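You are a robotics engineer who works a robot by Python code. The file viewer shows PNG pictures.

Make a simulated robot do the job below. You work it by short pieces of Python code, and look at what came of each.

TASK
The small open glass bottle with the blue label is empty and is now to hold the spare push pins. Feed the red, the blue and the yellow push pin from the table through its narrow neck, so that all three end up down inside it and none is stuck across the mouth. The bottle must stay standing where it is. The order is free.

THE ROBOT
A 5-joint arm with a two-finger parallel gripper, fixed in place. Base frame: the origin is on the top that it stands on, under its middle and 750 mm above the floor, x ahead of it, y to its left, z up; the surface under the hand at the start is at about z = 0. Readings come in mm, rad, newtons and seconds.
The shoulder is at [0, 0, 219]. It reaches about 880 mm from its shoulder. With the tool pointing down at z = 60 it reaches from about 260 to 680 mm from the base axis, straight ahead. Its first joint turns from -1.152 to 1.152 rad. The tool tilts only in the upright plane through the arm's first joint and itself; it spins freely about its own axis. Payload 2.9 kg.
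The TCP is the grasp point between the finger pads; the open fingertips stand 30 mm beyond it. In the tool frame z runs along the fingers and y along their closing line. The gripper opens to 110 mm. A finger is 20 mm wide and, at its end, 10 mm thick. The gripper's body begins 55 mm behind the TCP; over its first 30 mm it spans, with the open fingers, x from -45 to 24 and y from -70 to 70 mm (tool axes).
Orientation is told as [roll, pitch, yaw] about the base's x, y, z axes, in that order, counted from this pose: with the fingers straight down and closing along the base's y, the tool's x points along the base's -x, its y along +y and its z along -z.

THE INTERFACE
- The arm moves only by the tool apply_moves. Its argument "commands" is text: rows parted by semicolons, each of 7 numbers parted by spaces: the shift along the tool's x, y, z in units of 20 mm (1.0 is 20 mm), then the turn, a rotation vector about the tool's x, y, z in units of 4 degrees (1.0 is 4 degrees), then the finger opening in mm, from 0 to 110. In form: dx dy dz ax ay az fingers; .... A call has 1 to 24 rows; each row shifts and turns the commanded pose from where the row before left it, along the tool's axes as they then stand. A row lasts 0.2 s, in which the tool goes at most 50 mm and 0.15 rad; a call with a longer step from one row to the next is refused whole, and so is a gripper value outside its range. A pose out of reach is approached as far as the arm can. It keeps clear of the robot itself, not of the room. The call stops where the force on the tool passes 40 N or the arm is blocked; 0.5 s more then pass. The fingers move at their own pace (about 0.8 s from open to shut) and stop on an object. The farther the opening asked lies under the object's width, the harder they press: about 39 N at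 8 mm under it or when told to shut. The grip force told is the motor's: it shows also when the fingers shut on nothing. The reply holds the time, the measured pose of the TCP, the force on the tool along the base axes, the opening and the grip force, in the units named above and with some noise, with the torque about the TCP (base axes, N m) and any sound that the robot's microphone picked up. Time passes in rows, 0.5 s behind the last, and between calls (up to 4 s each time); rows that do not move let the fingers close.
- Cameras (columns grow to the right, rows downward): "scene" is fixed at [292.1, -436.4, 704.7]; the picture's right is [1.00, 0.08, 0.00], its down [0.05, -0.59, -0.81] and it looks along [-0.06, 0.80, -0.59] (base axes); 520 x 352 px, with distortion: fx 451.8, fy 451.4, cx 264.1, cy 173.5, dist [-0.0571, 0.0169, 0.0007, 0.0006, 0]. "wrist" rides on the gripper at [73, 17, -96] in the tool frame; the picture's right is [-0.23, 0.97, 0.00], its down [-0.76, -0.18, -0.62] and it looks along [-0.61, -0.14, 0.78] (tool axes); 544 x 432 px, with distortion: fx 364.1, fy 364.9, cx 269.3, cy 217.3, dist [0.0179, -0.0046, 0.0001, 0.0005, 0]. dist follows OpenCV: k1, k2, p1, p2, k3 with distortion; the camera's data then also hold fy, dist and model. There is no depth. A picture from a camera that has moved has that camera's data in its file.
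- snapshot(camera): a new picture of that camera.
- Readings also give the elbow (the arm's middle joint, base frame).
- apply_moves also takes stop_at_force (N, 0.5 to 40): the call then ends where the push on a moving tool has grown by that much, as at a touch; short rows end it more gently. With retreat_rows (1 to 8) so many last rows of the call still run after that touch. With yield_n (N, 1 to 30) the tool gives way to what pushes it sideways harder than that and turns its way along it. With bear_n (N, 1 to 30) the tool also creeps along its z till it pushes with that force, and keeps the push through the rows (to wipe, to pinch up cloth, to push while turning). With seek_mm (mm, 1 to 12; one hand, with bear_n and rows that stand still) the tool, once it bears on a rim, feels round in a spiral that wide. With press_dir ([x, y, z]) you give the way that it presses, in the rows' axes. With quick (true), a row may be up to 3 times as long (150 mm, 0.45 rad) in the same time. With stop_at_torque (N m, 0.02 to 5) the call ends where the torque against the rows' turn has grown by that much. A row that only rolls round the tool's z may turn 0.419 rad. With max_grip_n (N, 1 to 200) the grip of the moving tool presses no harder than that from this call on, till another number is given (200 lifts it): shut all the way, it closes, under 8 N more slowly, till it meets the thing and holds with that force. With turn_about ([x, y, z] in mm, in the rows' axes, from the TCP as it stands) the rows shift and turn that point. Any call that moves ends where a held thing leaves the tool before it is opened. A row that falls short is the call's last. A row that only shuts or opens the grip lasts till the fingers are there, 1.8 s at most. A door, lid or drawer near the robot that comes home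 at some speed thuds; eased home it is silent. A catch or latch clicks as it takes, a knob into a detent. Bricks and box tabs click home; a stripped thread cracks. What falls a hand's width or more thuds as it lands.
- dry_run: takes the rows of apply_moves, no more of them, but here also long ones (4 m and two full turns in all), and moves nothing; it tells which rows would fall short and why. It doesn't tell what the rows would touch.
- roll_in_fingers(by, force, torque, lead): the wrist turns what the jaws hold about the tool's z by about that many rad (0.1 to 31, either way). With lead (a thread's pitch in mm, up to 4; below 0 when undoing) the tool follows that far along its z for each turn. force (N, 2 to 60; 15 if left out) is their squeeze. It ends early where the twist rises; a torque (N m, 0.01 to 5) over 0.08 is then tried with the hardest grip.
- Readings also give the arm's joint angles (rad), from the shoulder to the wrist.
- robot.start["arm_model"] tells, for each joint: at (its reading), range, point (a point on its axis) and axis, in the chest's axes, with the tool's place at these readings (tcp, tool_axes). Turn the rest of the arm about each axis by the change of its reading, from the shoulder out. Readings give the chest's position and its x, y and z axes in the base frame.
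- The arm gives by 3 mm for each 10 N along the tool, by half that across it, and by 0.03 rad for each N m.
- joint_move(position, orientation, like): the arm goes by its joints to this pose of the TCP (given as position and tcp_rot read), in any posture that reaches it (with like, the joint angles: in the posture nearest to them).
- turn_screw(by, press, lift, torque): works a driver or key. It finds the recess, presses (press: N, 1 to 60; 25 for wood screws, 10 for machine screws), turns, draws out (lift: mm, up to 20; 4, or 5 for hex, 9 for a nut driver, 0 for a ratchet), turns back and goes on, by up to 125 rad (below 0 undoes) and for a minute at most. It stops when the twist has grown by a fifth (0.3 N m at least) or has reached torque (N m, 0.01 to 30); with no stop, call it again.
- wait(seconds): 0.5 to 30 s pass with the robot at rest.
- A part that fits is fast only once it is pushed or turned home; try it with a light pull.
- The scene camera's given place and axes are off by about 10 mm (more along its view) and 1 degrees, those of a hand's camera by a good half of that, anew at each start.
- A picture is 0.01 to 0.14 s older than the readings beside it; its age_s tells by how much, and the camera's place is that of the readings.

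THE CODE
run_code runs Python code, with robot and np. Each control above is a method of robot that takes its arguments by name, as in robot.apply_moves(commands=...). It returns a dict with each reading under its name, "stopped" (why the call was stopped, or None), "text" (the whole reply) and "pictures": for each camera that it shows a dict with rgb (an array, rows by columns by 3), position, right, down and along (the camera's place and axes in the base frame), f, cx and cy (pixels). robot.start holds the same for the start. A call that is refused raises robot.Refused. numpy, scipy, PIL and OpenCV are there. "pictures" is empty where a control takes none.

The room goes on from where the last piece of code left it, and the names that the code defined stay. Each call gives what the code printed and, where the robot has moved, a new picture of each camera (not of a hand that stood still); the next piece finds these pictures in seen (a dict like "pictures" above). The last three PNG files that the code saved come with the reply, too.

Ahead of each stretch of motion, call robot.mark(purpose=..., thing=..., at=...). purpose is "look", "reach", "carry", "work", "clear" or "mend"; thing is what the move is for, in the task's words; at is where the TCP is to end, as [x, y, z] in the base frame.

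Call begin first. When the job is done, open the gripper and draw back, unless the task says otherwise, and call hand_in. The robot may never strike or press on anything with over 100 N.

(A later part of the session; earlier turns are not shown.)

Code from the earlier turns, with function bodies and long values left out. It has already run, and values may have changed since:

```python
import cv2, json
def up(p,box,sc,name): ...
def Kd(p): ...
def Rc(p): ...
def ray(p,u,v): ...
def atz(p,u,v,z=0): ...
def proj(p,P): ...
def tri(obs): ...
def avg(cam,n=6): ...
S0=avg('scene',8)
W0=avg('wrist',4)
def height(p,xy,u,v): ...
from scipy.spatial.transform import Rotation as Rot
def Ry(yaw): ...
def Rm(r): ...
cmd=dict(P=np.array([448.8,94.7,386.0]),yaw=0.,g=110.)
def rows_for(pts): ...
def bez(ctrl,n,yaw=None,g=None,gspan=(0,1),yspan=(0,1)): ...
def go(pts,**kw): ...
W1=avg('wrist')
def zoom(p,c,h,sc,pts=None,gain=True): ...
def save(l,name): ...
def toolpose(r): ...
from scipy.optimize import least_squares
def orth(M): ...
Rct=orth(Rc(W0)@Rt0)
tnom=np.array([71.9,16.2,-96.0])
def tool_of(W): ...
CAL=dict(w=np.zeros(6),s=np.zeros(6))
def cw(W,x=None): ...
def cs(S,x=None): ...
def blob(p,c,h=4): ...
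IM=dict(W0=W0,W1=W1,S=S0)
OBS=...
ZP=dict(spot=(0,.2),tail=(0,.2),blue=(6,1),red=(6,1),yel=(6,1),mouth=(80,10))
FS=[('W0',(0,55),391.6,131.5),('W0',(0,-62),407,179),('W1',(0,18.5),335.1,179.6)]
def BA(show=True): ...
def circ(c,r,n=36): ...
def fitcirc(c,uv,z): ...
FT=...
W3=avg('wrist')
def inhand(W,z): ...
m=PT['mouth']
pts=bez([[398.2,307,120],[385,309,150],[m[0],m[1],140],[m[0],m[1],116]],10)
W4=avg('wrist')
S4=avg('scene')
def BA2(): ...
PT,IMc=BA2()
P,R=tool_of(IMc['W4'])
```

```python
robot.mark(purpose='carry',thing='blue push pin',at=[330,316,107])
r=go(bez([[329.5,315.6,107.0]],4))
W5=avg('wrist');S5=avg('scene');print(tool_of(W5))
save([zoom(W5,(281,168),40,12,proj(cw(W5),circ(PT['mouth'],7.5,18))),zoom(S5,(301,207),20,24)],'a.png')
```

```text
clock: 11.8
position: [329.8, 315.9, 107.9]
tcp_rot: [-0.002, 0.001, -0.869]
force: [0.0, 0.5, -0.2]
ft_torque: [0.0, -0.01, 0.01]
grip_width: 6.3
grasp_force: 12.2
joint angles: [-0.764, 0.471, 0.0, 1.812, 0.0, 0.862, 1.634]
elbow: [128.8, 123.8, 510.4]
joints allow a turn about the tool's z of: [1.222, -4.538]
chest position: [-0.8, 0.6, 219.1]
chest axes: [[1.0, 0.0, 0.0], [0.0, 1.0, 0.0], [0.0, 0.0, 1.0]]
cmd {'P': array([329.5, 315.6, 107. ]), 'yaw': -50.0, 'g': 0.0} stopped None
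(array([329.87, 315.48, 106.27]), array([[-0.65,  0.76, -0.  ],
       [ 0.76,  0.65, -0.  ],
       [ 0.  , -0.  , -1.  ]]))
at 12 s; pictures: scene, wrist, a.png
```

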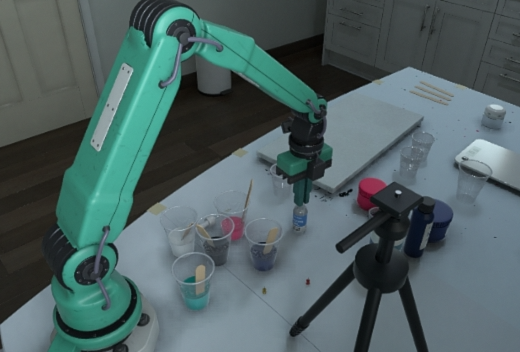

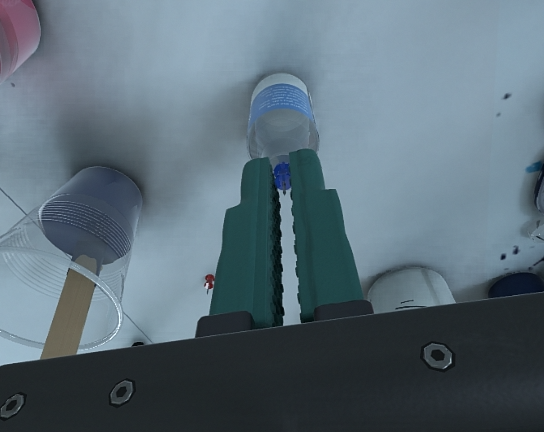

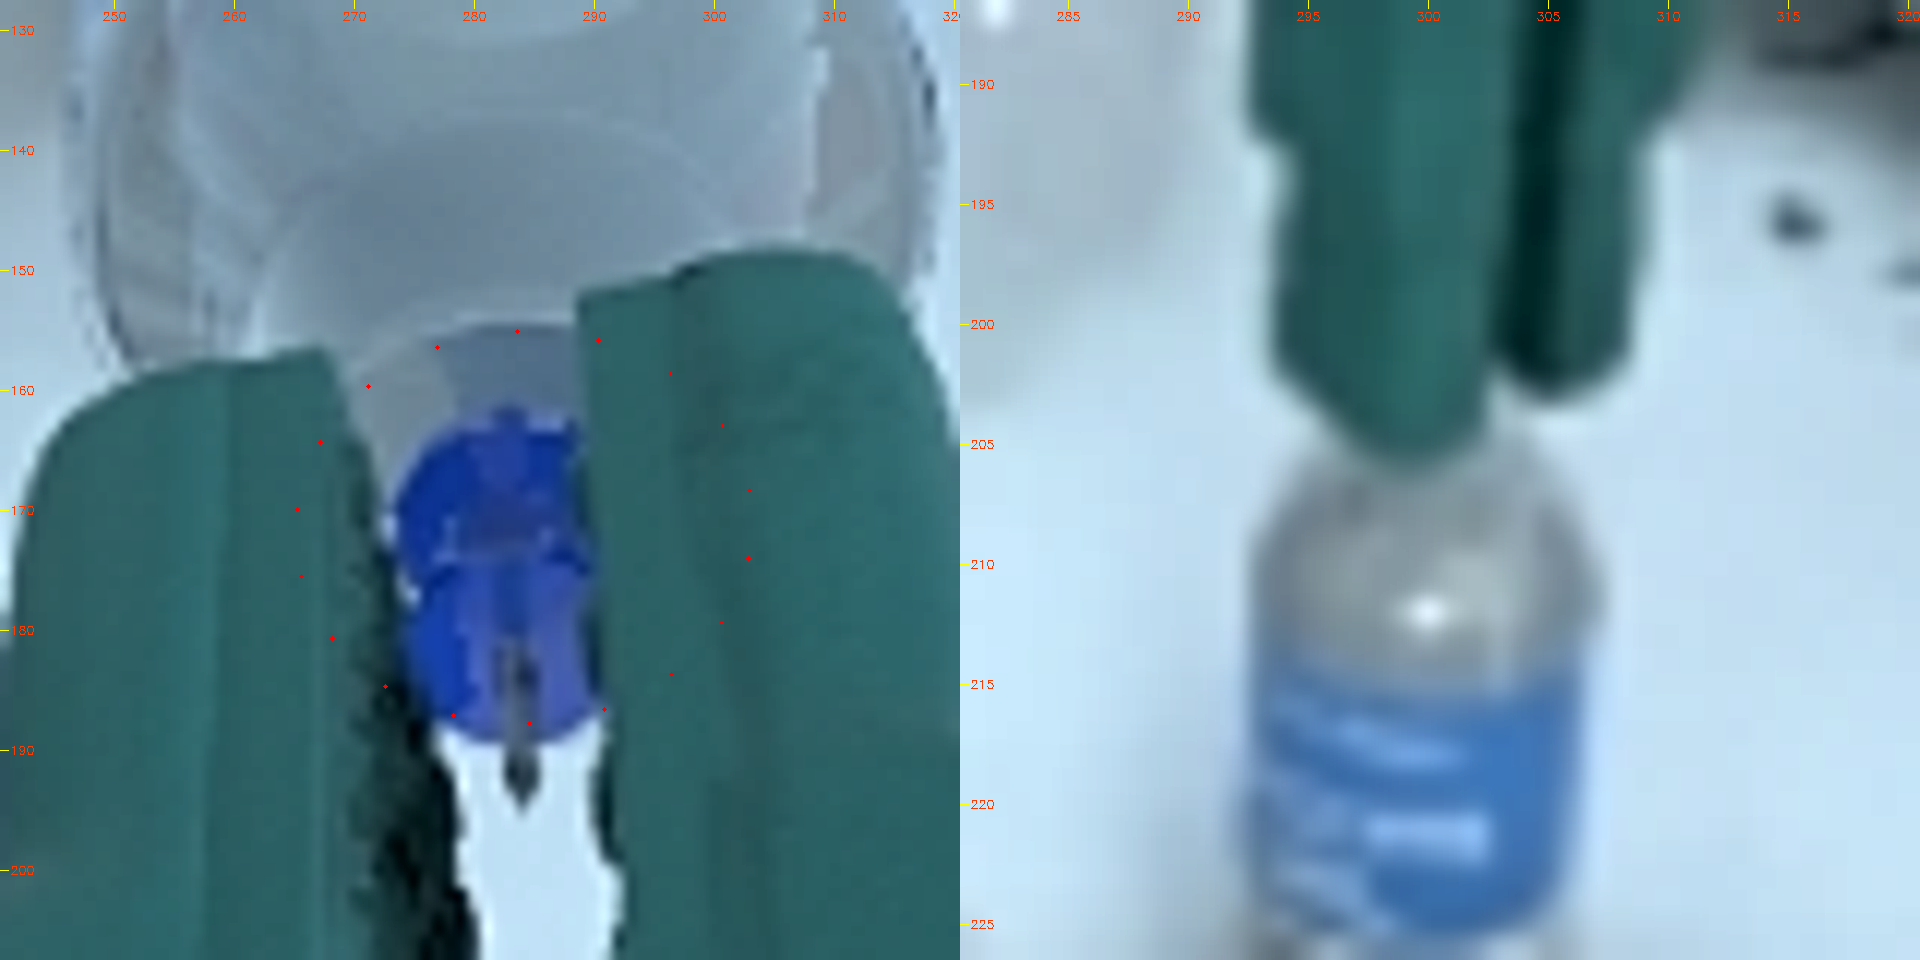

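```python
robot.mark(purpose='clear',thing='blue push pin',at=[330,316,107])
r=go([(cmd['P'],cmd['yaw'],22)])
W6=avg('wrist');S6=avg('scene');print(tool_of(W6))
save([zoom(W6,(281,135),75,6),zoom(S6,(301,217),20,22)[:900,:,:].repeat(1,0) if False else cv2.resize(zoom(S6,(301,217),20,22),(900,900))],'a.png')
save([zoom(S0,(263,250),45,10),zoom(W4,(90,260),100,4).repeat(1,0) if False else cv2.resize(zoom(W4,(100,260),100,4),(900,900))],'b.png')
```

```text
clock: 12.3
position: [328.0, 316.6, 106.6]
tcp_rot: [-0.002, 0.001, -0.869]
force: [-0.4, 0.2, 1.0]
mean force: [0.18, -0.06, -0.11]
ft_torque: [-0.03, -0.02, -0.01]
grip_width: 22.5
grasp_force: 0.1
joint angles: [-0.766, 0.473, 0.0, 1.81, 0.0, 0.862, 1.635]
elbow: [130.2, 125.3, 507.0]
joints allow a turn about the tool's z of: [1.222, -4.538]
chest position: [-0.8, 0.6, 219.1]
chest axes: [[1.0, 0.0, 0.0], [0.0, 1.0, 0.0], [0.0, 0.0, 1.0]]
cmd {'P': array([329.5, 315.6, 107. ]), 'yaw': -50.0, 'g': 22} stopped None
(array([329.86, 316.55, 108.34]), array([[-0.65,  0.76, -0.  ],
       [ 0.76,  0.65, -0.  ],
       [-0.  , -0.  , -1.  ]]))
at 13 s; pictures: scene, wrist, a.png, b.png
```

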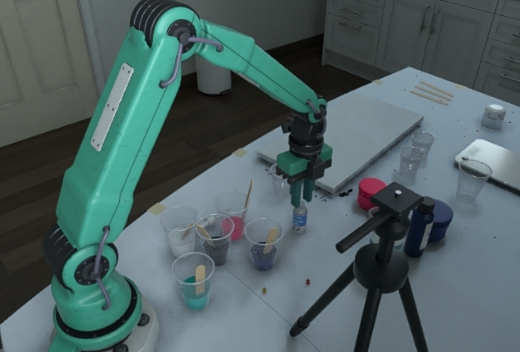

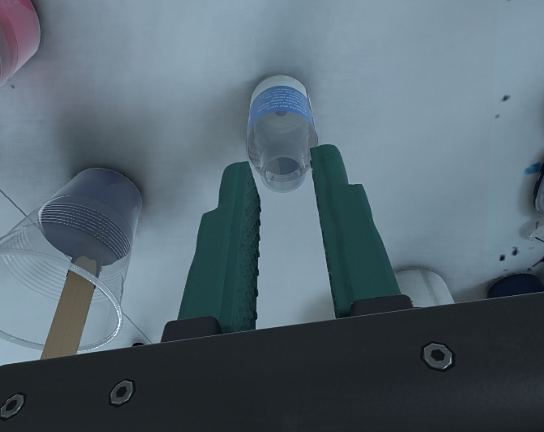

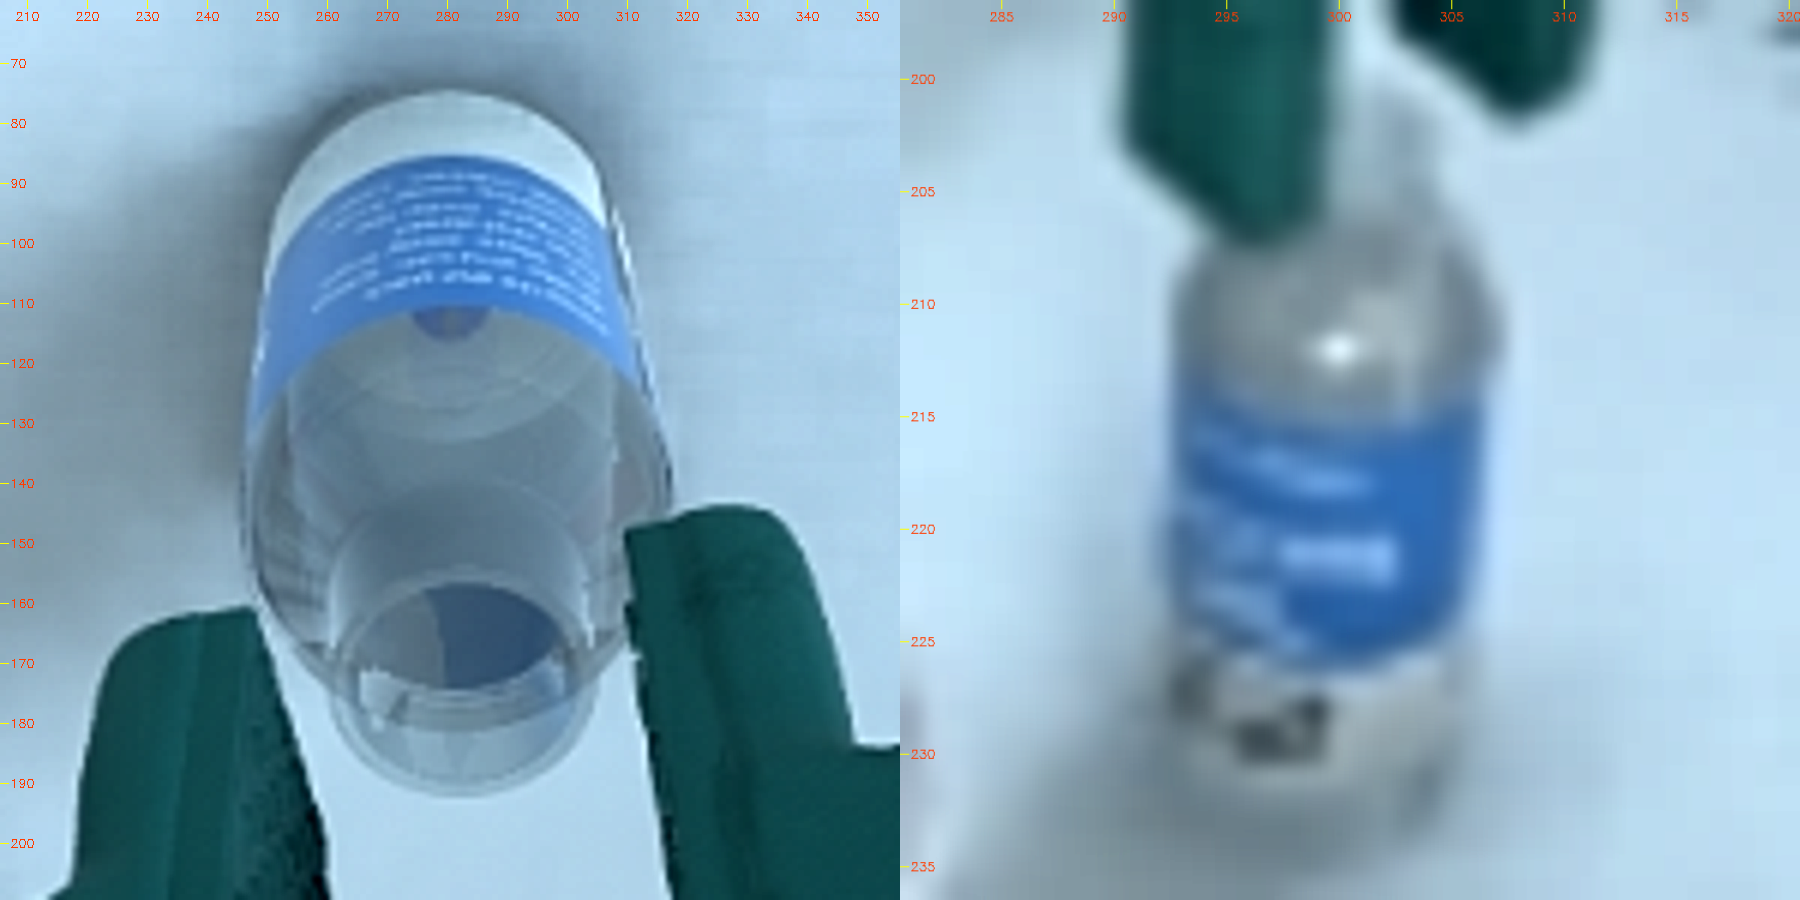

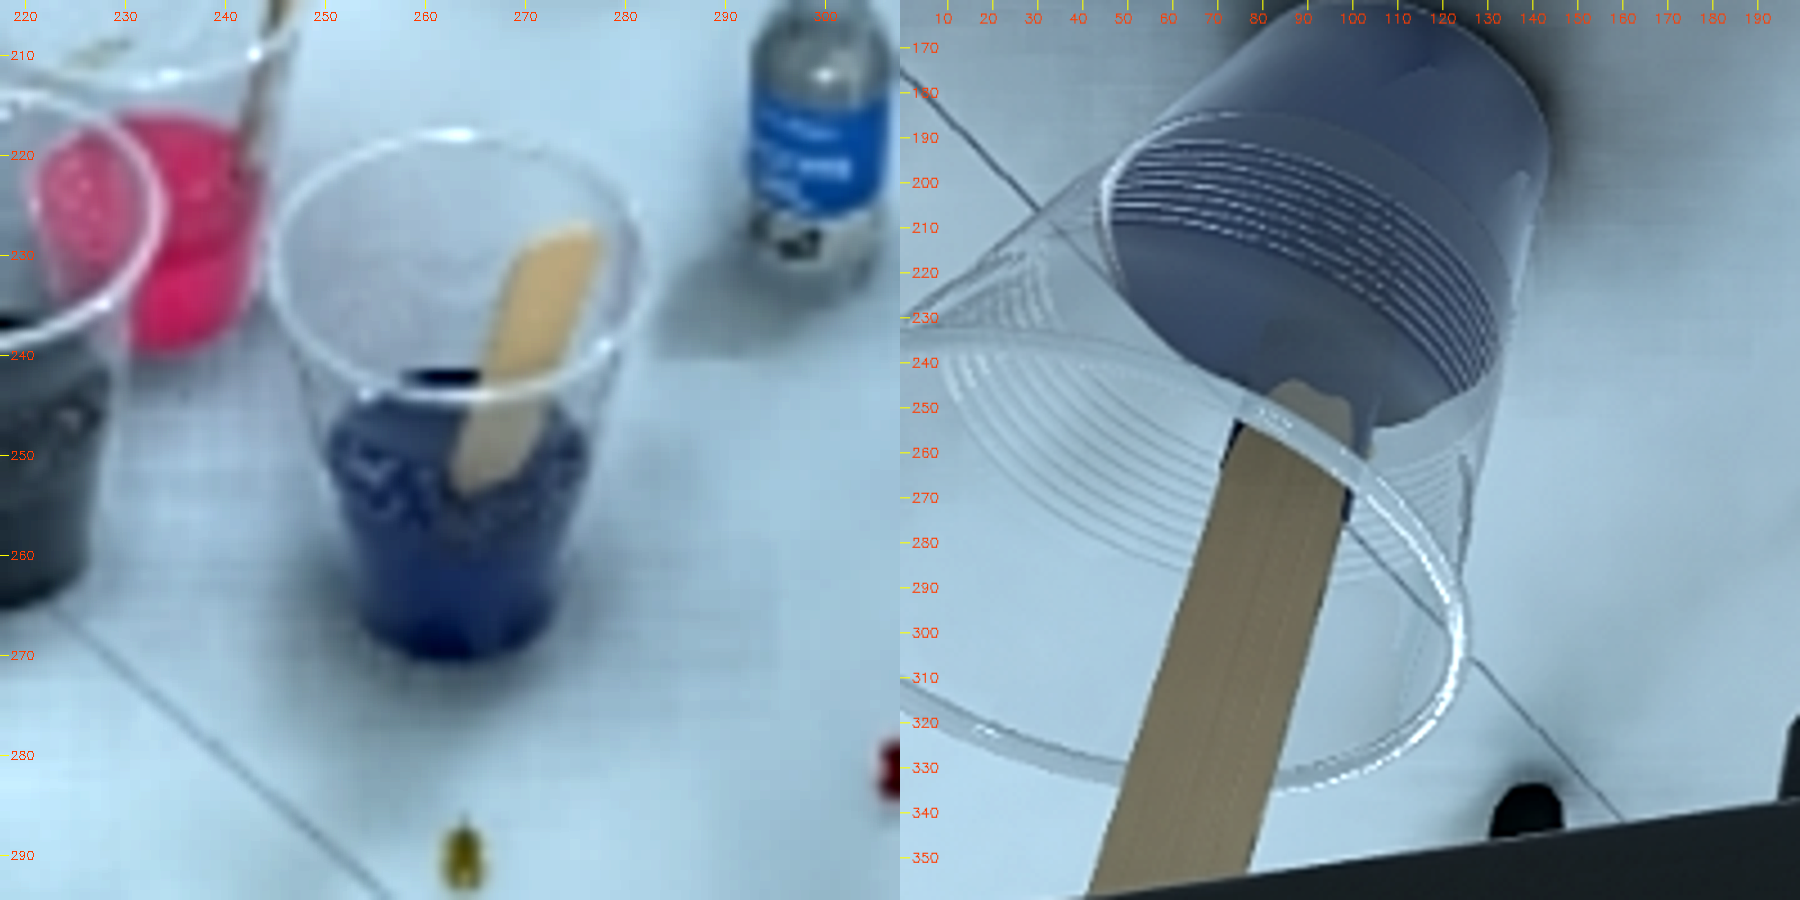

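```python
CS=cs(S0);C4=cw(IMc['W4']);C1=cw(IMc['W1'])
# cup rim
obs=[(C4,[(10,233),(40,237),(70,247),(100,264),(117,284),(124,302),(119,321),(100,333),(85,335),(40,329),(19,322)]),
     (CS,[(245,231),(248,223.5),(255,219.3),(263,218),(274,220.5),(281.5,230),(278,239),(263,244.3),(252,242)]),
     (C1,[(3,110),(20,130),(45,155),(62,180),(67,200),(60,218),(40,229)][1:])]
def rr(q): return np.concatenate([[np.linalg.norm(atz(c,u,v,q[2])[:2]-q[:2])-q[3] for u,v in l] for c,l in obs])
f=least_squares(rr,[255,200,92,36]);print('cup',f.x,np.std(f.fun));CUP=f.x
def plane(c,a,b):
    o,r1=ray(c,*a);_,r2=ray(c,*b);n=np.cross(r1,r2);n/=np.linalg.norm(n);return n,n@o
def hit(c,uv,pl): o,r=ray(c,*uv);return o+r*(pl[1]-pl[0]@o)/(pl[0]@r)
plc=plane(C4,(85,267),(59.5,356))
for uv in [(266.8,250),(269.5,242),(272.8,232),(274.3,227.3)]: print('centre',hit(CS,uv,plc))
plL=plane(C4,(71.5,265),(41.5,358));plR=plane(C4,(98.5,268),(77,353))
for uv in [(262.5,251),(268.5,230.5)]: print('L',hit(CS,uv,plL))
for uv in [(271.5,247),(277.7,229)]: print('R',hit(CS,uv,plR))
save([zoom(W1,(80,230),80,6),zoom(S0,(200,255),60,8)],'a.png')
save([zoom(S0,(400,75),70,7),zoom(S5,(305,150),70,7)],'b.png')
```

```text
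cup [257.12 204.94  90.18  37.11] 1.207286626052413
centre [264.75 191.38  51.87]
centre [269.94 183.07  82.41]
centre [275.85 174.38 117.24]
centre [278.39 171.19 132.18]
L [255.8  199.74  39.78]
L [267.41 183.62 111.73]
R [273.86 190.21  62.11]
R [284.64 176.97 123.07]
at 13 s; pictures: a.png, b.png
```

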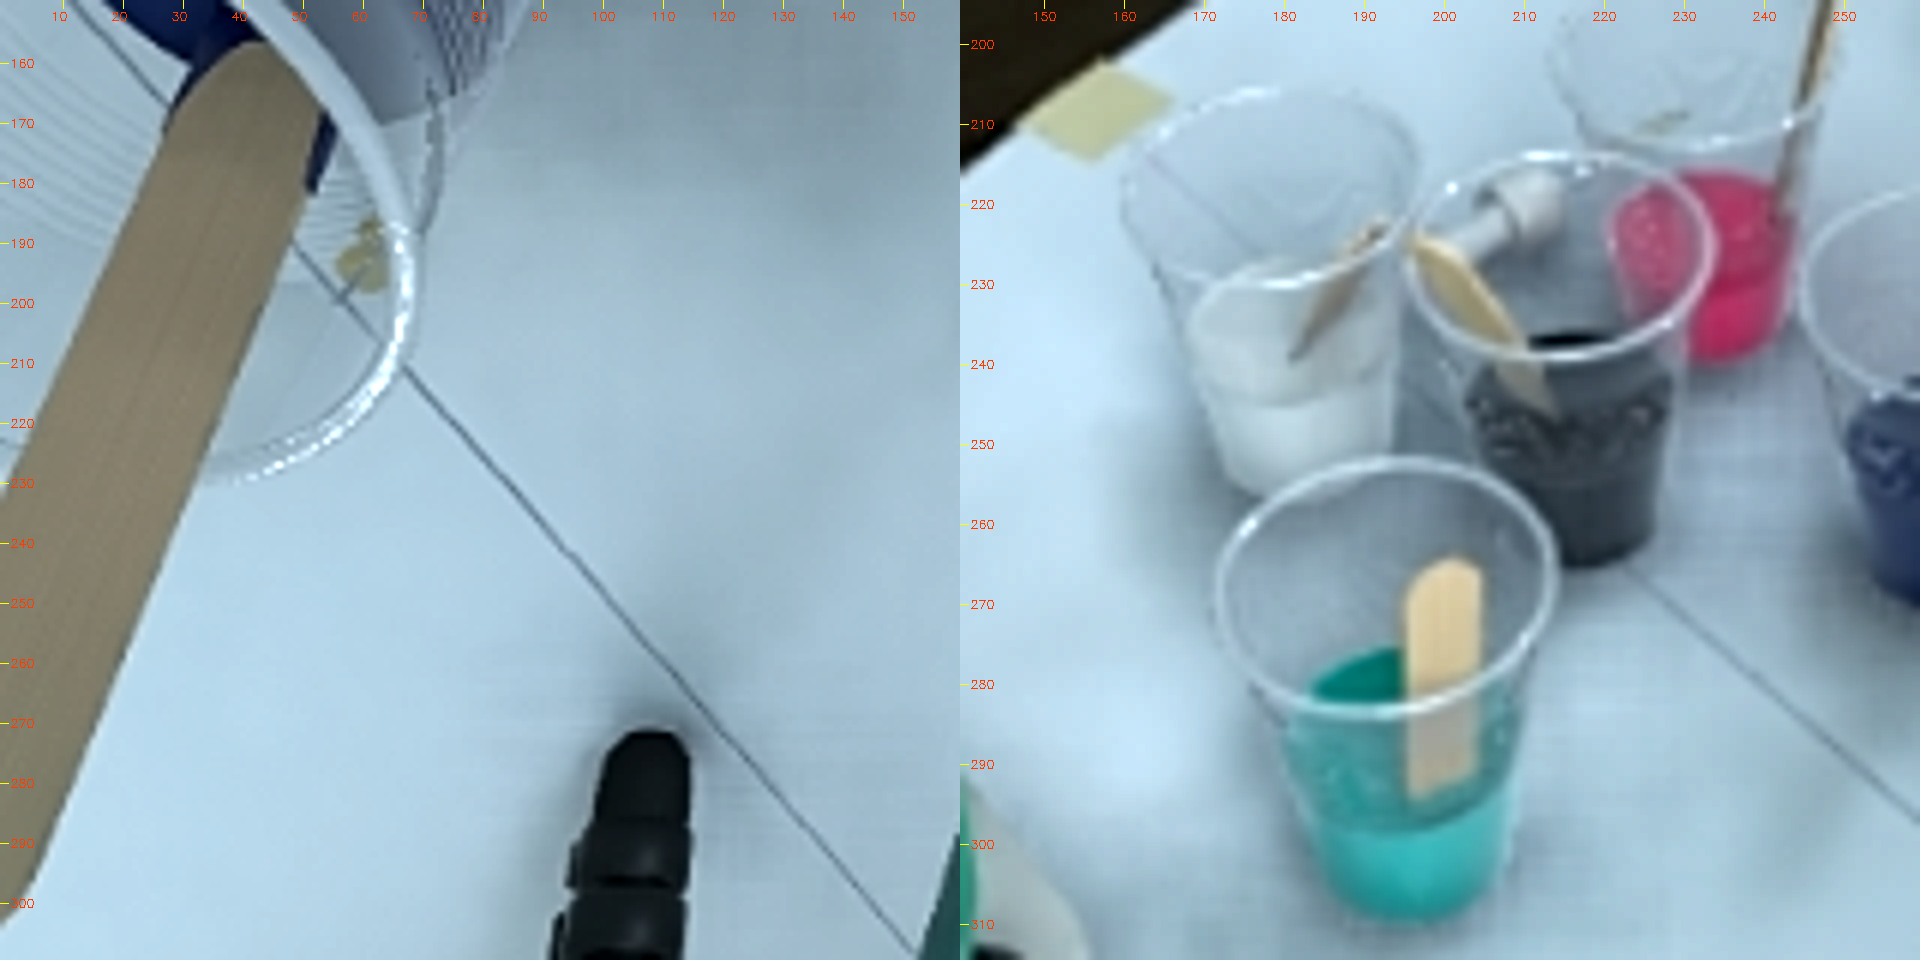

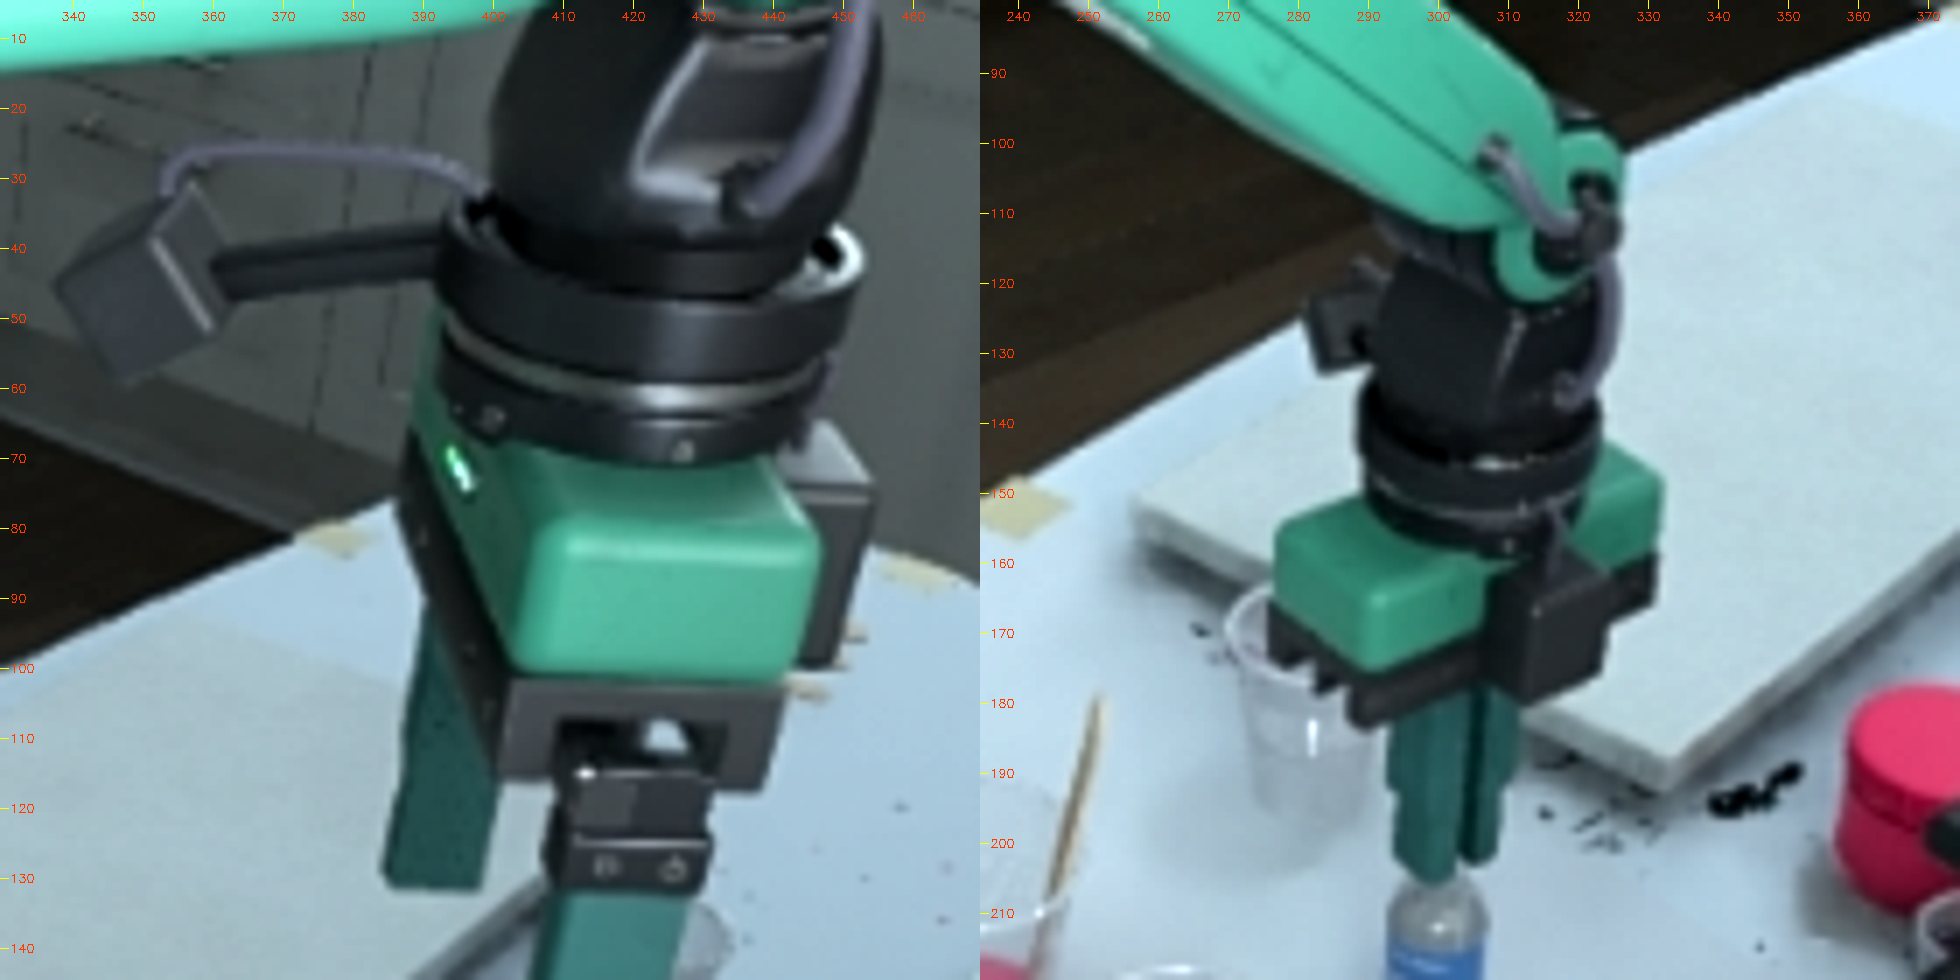

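```python
import itertools
camp=tnom+CAL['w'][:3]
BOX=[(np.array([0,0,-76.]),np.eye(3),np.array([24,70,21.])),(np.array([-34.5,0,-77.]),np.eye(3),np.array([10.5,18,20.])),
     (camp-Rct[2]*13,Rct.T,np.array([15,14,14.])),(np.array([54,11,-113.]),Rot.from_euler('z',12,degrees=True).as_matrix(),np.array([22,6,8.]))]
CYL=[(34,-97,-110),(37,-110,-128),(36,-128,-230)]
def draw(S,P,R,c,h,sc):
    a=zoom(S,c,h,sc);x0,y0=int(c[0]-h),int(c[1]-h)
    T=lambda X:tuple(int(k) for k in (proj(cs(S),P+R@X)-[x0,y0]+.5)*sc)
    for o,A,e in BOX:
        cs_=list(itertools.product((-1,1),repeat=3))
        for i,j in itertools.combinations(cs_,2):
            if sum(np.array(i)!=j)==1: cv2.line(a,T(o+A@(e*i)),T(o+A@(e*j)),(255,0,0),1)
    for rad,z0,z1 in CYL:
        for z in(z0,z1): cv2.polylines(a,[np.array([T(X) for X in circ([0,0,z],rad)])],True,(255,255,0),1)
    return a
save([draw(S0,*tool_of(W0),(400,75),70,7),draw(S5,*tool_of(W5),(305,150),70,7)],'a.png')
# stick model fit: base pt (z=0), direction, spin, length ; width
E=[(C4,-1,[(71.5,265),(56,313),(41.5,358)]),(C4,1,[(98.5,268),(87.7,312),(77,353)]),
   (C1,-1,[(27.5,170),(14,200),(0,232)]),(C1,1,[(49.5,186),(32,230),(8,289)]),
   (CS,-1,[(262.6,251),(265.3,242),(268.3,231.5)]),(CS,1,[(271.5,247),(274.5,239),(277.4,230)])]
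def stickres(q):
    b=np.array([q[0],q[1],0]);d=np.array([q[2],q[3],1]);d/=np.linalg.norm(d)
    w=np.array([np.cos(q[4]),np.sin(q[4]),0]);w-=d*(w@d);w/=np.linalg.norm(w);o=[(q[5]-9)/.5]
    for c,sg,l in E:
        A,B=proj(c,[b+sg*q[5]*w+d*50,b+sg*q[5]*w+d*120]);t=(B-A)/np.linalg.norm(B-A)
        o+=[(t[0]*(v-A[1])-t[1]*(u-A[0]))/(.4 if c is CS else 1) for u,v in l]
    return o
f=least_squares(stickres,[255,205,.17,-.25,0,9]);q=f.x;print(q,f.cost,np.sqrt(np.diag(np.linalg.inv(f.jac.T@f.jac))))
for z in(90,120,130,140,150): X=np.array([q[0]+q[2]*z,q[1]+q[3]*z,z]);print(X,proj(CS,X),proj(C1,X))
```

```text
[255.79 200.72   0.17  -0.25   0.41   8.7 ] 6.15115346345699 [0.9  6.38 0.01 0.07 0.09 0.43]
[271.11 178.25  90.  ] [270.05 240.96] [ 20.27 219.18]
[276.22 170.76 120.  ] [272.93 232.27] [ -0.04 265.79]
[277.92 168.26 130.  ] [273.93 229.25] [ -7.65 283.22]
[279.63 165.77 140.  ] [274.95 226.18] [-15.76 301.75]
[281.33 163.27 150.  ] [275.99 223.05] [-24.41 321.49]
at 13 s; pictures: a.png
```

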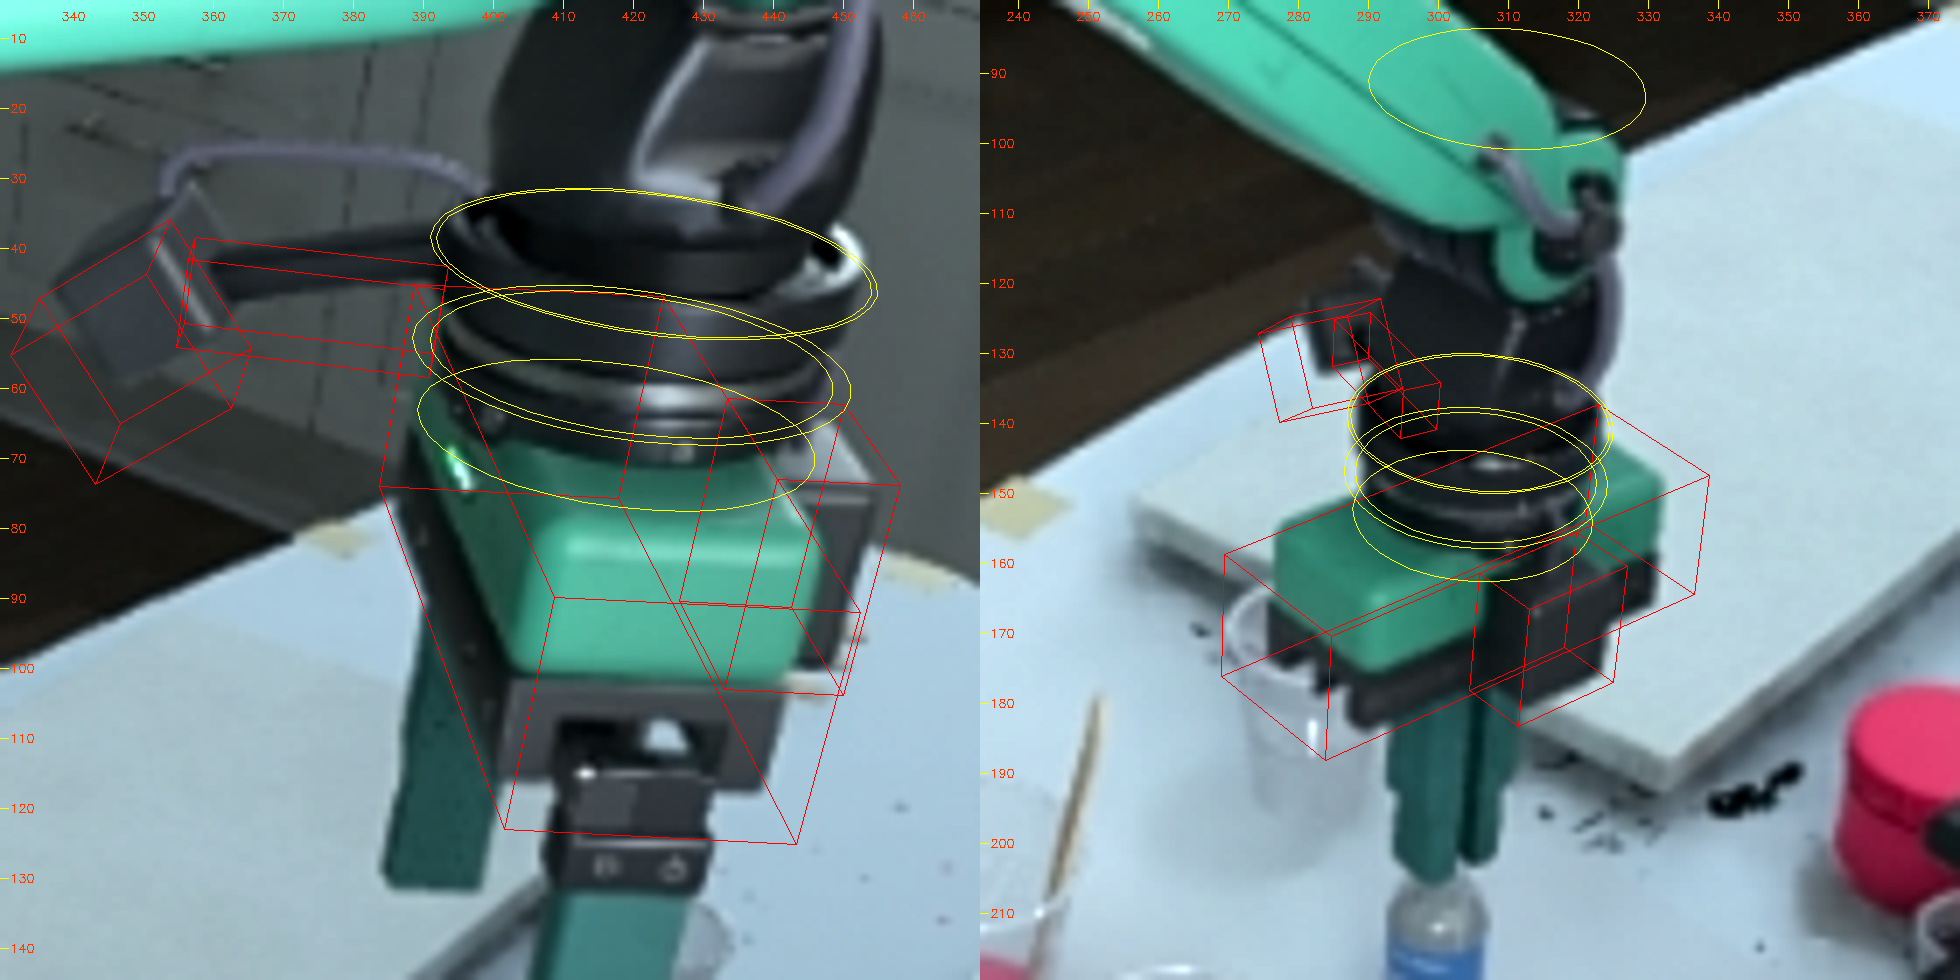

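```python
BOX[2]=((camp+tnom)/2-Rct[2]*13,Rct.T,np.array([15,14,15.]))
BOX[0]=(np.array([0,0,-78.]),np.eye(3),np.array([24,68,23.]))
def seg(a,b,n=30): return np.linspace(a,b,n)
def cupc(x,y): return np.vstack([circ([x,y,z],24+13.5*z/90,48) for z in np.linspace(0,91,10)])
wv=np.array([np.cos(.41),np.sin(.41),0])*9
teal=atz(CS,192.7,267.7,90);gray=atz(CS,214.5,226.3,90);print(teal,gray,atz(CS,200.5,264,137),atz(CS,197,224,137),atz(CS,252,179,137),atz(CS,232,203,90))
foot=atz(CS,292,335,3);print(foot)
OB=dict(stick=np.vstack([seg(np.array([255.8,200.7,0])+k*wv,np.array([279.3,166.3,138])+k*wv,50) for k in(-1,-.5,0,.5,1)]),
 cup=cupc(*CUP[:2]),teal=np.vstack([cupc(*teal[:2])]+[seg(np.r_[teal[:2],0]+[k,0,0],atz(CS,200.5,264,140)+[k,0,0]) for k in(-9,9)]),
 gray=np.vstack([cupc(*gray[:2]),seg(np.r_[gray[:2],0],atz(CS,197,224,140))]),
 pink=np.vstack([cupc(*atz(CS,232,203,90)[:2]),seg(atz(CS,244,215,50),atz(CS,252,179,140))]),
 bottle=np.vstack([circ([330,316,z],16.5 if z<62 else 9) for z in np.linspace(0,75,16)]),
 tripod=np.vstack([circ(c,11,8) for c in seg(foot,np.array([400,-45,295]),40)]+[circ([415,-58,z],45) for z in range(280,420,20)]),
 jar=np.vstack([circ([510,225,z],45) for z in range(0,130,15)]))
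def clear(P,R,g):
    out={}
    bx=BOX+[(np.array([0,0,-12.5]),np.eye(3),np.array([10.5,g/2+10,42.5])),(np.array([0,0,-24]),np.eye(3),np.array([13,g/2+19,31]))]
    for n,X in OB.items():
        L=(X-P)@R;d=1e9
        for o,A,e in bx:
            q=np.abs((L-o)@A)-e; d=min(d,(np.linalg.norm(np.maximum(q,0),axis=1)+np.minimum(q.max(1),0)).min())
        for rad,z0,z1 in CYL:
            q=np.c_[np.linalg.norm(L[:,:2],axis=1)-rad,np.abs(L[:,2]-(z0+z1)/2)-abs(z0-z1)/2]; d=min(d,(np.linalg.norm(np.maximum(q,0),axis=1)+np.minimum(q.max(1),0)).min())
        out[n]=round(float(d),1)
    return out
def Rl(P,yaw,lean):
    az=np.arctan2(P[1],P[0]); return Rot.from_rotvec(-np.radians(lean)*np.array([-np.sin(az),np.cos(az),0])).as_matrix()@Ry(yaw)
y=PT['yel']
for lean in(0,3,5,7):
  for yaw in(-90,-80,-70,-60):
    R=Rl(y,yaw,lean);P=np.array([y[0],y[1],3.5])-R@[0,0,30]
    c=[clear(P+[0,0,h],R,22) for h in(0,15,30,50)];print(lean,yaw,{k:min(x[k] for x in c) for k in('stick','cup','teal','gray','tripod')})
rd=PT['red']
pts=bez([[330,316,150],[355,230,150],[rd[0]+3,rd[1],160],[rd[0],rd[1],62]],11,yaw=-48,g=22)
for p,yw,g in pts+[(np.array([rd[0],rd[1],33]),-48,22)]: print(p,clear(p,Ry(yw),g))
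```

```text
[138.19  99.47  90.  ] [159.88 209.8   90.  ] [161.52  66.78 137.  ] [137.52 162.79 137.  ] [225.04 308.6  137.  ] [185.14 283.93  90.  ]
[319.99  35.72   3.  ]
0 -90 {'stick': -0.2, 'cup': 13.6, 'teal': 20.3, 'gray': 29.0, 'tripod': 78.4}
0 -80 {'stick': -0.2, 'cup': 13.6, 'teal': 23.3, 'gray': 38.2, 'tripod': 78.1}
0 -70 {'stick': -0.2, 'cup': 11.3, 'teal': 22.7, 'gray': 46.5, 'tripod': 79.1}
0 -60 {'stick': -1.1, 'cup': 6.8, 'teal': 19.7, 'gray': 36.1, 'tripod': 81.3}
3 -90 {'stick': 1.8, 'cup': 15.6, 'teal': 16.0, 'gray': 28.6, 'tripod': 78.6}
3 -80 {'stick': 4.6, 'cup': 14.9, 'teal': 18.8, 'gray': 38.2, 'tripod': 78.8}
3 -70 {'stick': 4.6, 'cup': 11.8, 'teal': 18.0, 'gray': 42.4, 'tripod': 79.5}
3 -60 {'stick': -1.5, 'cup': 6.5, 'teal': 15.0, 'gray': 32.4, 'tripod': 81.7}
5 -90 {'stick': 4.8, 'cup': 16.9, 'teal': 13.0, 'gray': 28.7, 'tripod': 78.7}
5 -80 {'stick': 8.1, 'cup': 15.7, 'teal': 15.6, 'gray': 38.6, 'tripod': 79.3}
5 -70 {'stick': 5.5, 'cup': 12.2, 'teal': 14.8, 'gray': 39.8, 'tripod': 79.8}
5 -60 {'stick': -1.8, 'cup': 6.3, 'teal': 11.8, 'gray': 30.2, 'tripod': 82.1}
7 -90 {'stick': 8.5, 'cup': 18.3, 'teal': 9.8, 'gray': 28.6, 'tripod': 78.3}
7 -80 {'stick': 10.7, 'cup': 16.6, 'teal': 12.4, 'gray': 39.0, 'tripod': 79.9}
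7 -70 {'stick': 5.9, 'cup': 12.5, 'teal': 11.5, 'gray': 37.4, 'tripod': 80.2}
7 -60 {'stick': -2.2, 'cup': 6.4, 'teal': 8.4, 'gray': 28.2, 'tripod': 82.4}
[329.66 315.26 111.57] {'stick': 88.2, 'cup': 63.5, 'teal': 195.7, 'gray': 119.3, 'pink': 47.7, 'bottle': 6.6, 'tripod': 248.1, 'jar': 118.8}
[331.32 309.71 123.46] {'stick': 87.8, 'cup': 63.9, 'teal': 198.2, 'gray': 125.7, 'pink': 58.1, 'bottle': 18.5, 'tripod': 246.2, 'jar': 120.8}
[335.48 292.9  135.22] {'stick': 80.9, 'cup': 59.9, 'teal': 196.8, 'gray': 129.9, 'pink': 75.8, 'bottle': 30.3, 'tripod': 233.4, 'jar': 118.1}
[340.67 267.36 142.47] {'stick': 71.1, 'cup': 50.3, 'teal': 190.0, 'gray': 127.5, 'pink': 96.2, 'bottle': 44.8, 'tripod': 210.8, 'jar': 103.7}
[345.46 236.92 144.41] {'stick': 57.6, 'cup': 40.4, 'teal': 178.0, 'gray': 126.5, 'pink': 109.3, 'bottle': 66.4, 'tripod': 182.2, 'jar': 91.8}
[348.78 205.42 139.07] {'stick': 39.3, 'cup': 36.4, 'teal': 163.1, 'gray': 127.6, 'pink': 111.8, 'bottle': 90.7, 'tripod': 150.8, 'jar': 86.5}
[349.92 179.14 123.35] {'stick': 31.3, 'cup': 39.4, 'teal': 145.6, 'gray': 129.0, 'pink': 112.7, 'bottle': 107.5, 'tripod': 121.7, 'jar': 76.9}
[349.42 165.03 100.46] {'stick': 27.1, 'cup': 41.6, 'teal': 129.1, 'gray': 123.0, 'pink': 106.2, 'bottle': 114.3, 'tripod': 101.6, 'jar': 64.9}
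[348.68 160.35  79.93] {'stick': 23.9, 'cup': 44.2, 'teal': 118.5, 'gray': 115.4, 'pink': 97.0, 'bottle': 111.2, 'tripod': 90.8, 'jar': 58.6}
[348.23 159.39  66.58] {'stick': 24.4, 'cup': 44.5, 'teal': 113.6, 'gray': 111.3, 'pink': 91.6, 'bottle': 101.7, 'tripod': 85.4, 'jar': 57.5}
[348.09 159.33  62.  ] {'stick': 24.3, 'cup': 42.1, 'teal': 112.3, 'gray': 109.5, 'pink': 90.0, 'bottle': 98.4, 'tripod': 83.8, 'jar': 57.7}
[348.09 159.33  33.  ] {'stick': 24.7, 'cup': 25.8, 'teal': 109.3, 'gray': 98.2, 'pink': 84.2, 'bottle': 80.1, 'tripod': 74.0, 'jar': 57.7}
at 13 s; pictures: none, as the robot has not moved
```

```python
robot.mark(purpose='reach',thing='red push pin',at=[round(rd[0],1),round(rd[1],1),62])
r=go(pts)
W7=avg('wrist');S7=avg('scene')
print(tool_of(W7)); q=proj(cw(W7),[[rd[0],rd[1],rd[2]+z] for z in(-4,0,4)]);print(q)
save([zoom(W7,q[1],40,11,q),zoom(S7,(290,245),55,8)],'a.png')
```

```text
clock: 15.4
position: [348.5, 160.9, 61.3]
tcp_rot: [0.0, 0.0, -0.837]
force: [0.1, -0.7, -0.4]
ft_torque: [-0.03, 0.0, 0.03]
grip_width: 22.5
grasp_force: 0.0
joint angles: [-0.431, 0.401, 0.0, 2.112, 0.0, 0.628, 1.267]
elbow: [145.3, 66.7, 518.9]
joints allow a turn about the tool's z of: [1.745, -4.189]
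chest position: [-0.8, 0.6, 219.1]
chest axes: [[1.0, 0.0, 0.0], [0.0, 1.0, 0.0], [0.0, 0.0, 1.0]]
cmd {'P': array([348.09, 159.33,  62.  ]), 'yaw': -48.0, 'g': 22.0} stopped None
(array([348.59, 160.35,  60.9 ]), array([[-0.67,  0.74,  0.  ],
       [ 0.74,  0.67, -0.  ],
       [-0.  , -0.  , -1.  ]]))
[[279.39 138.81]
 [279.56 142.9 ]
 [279.72 147.15]]
at 15 s; pictures: scene, wrist, a.png
```

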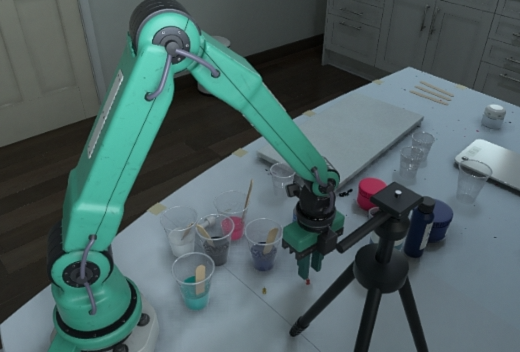

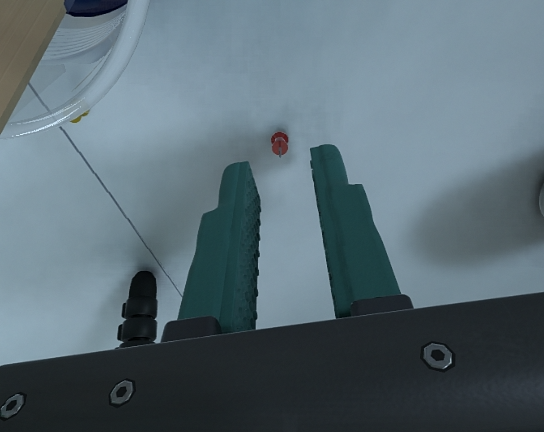

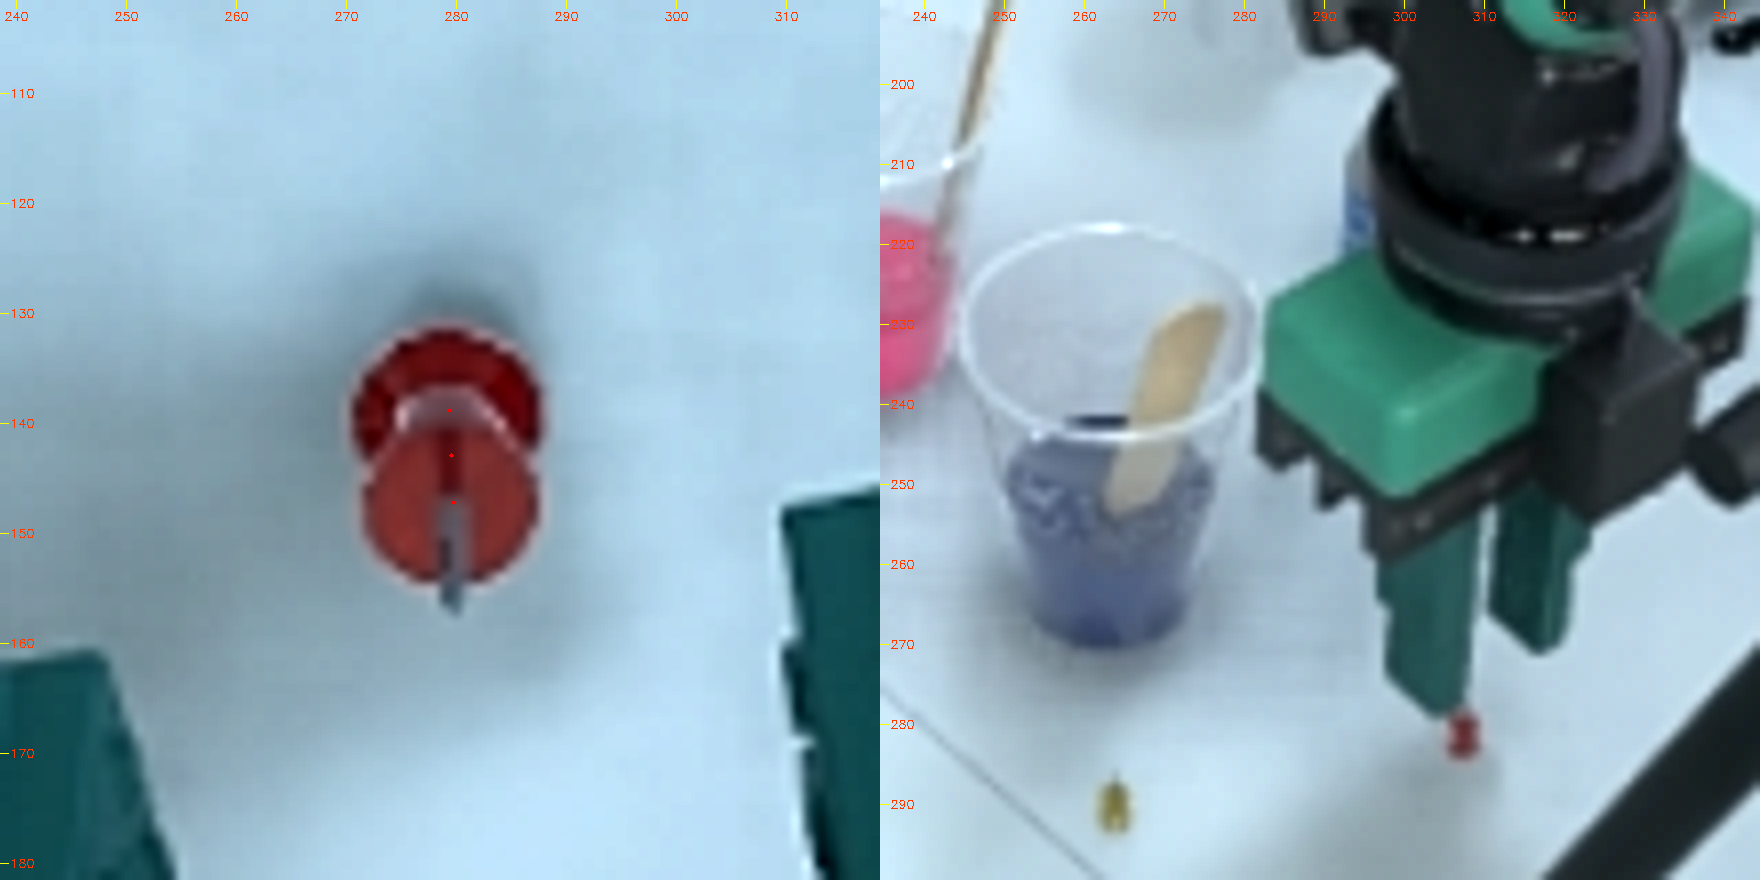

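```python
robot.mark(purpose='reach',thing='red push pin',at=[348,159.2,33])
pts=bez([[347.3,158.4,33.8]],5)
pts+=[(pts[-1][0],cmd['yaw'],22),(pts[-1][0],cmd['yaw'],0)]
r=go(pts,max_grip_n=10)
W8=avg('wrist');print(tool_of(W8))
save([zoom(W8,(281,178),40,12,inhand(W8,[33,30,23,15]))],'a.png')
```

```text
clock: 18.1
position: [347.3, 158.2, 33.4]
tcp_rot: [0.0, 0.0, -0.837]
force: [0.8, 0.3, -0.4]
mean force: [0.25, -0.19, -0.1]
ft_torque: [0.02, 0.03, -0.01]
grip_width: 6.4
grasp_force: 7.1
joint angles: [-0.429, 0.468, 0.0, 2.124, 0.0, 0.552, 1.267]
elbow: [160.7, 75.8, 509.1]
joints allow a turn about the tool's z of: [1.745, -4.189]
chest position: [-0.8, 0.6, 219.1]
chest axes: [[1.0, 0.0, 0.0], [0.0, 1.0, 0.0], [0.0, 0.0, 1.0]]
cmd {'P': array([347.3, 158.4,  33.8]), 'yaw': -48.0, 'g': 0} stopped None
(array([347.62, 159.21,  32.52]), array([[-0.67,  0.74, -0.  ],
       [ 0.74,  0.67, -0.  ],
       [ 0.  , -0.  , -1.  ]]))
at 18 s; pictures: scene, wrist, a.png
```

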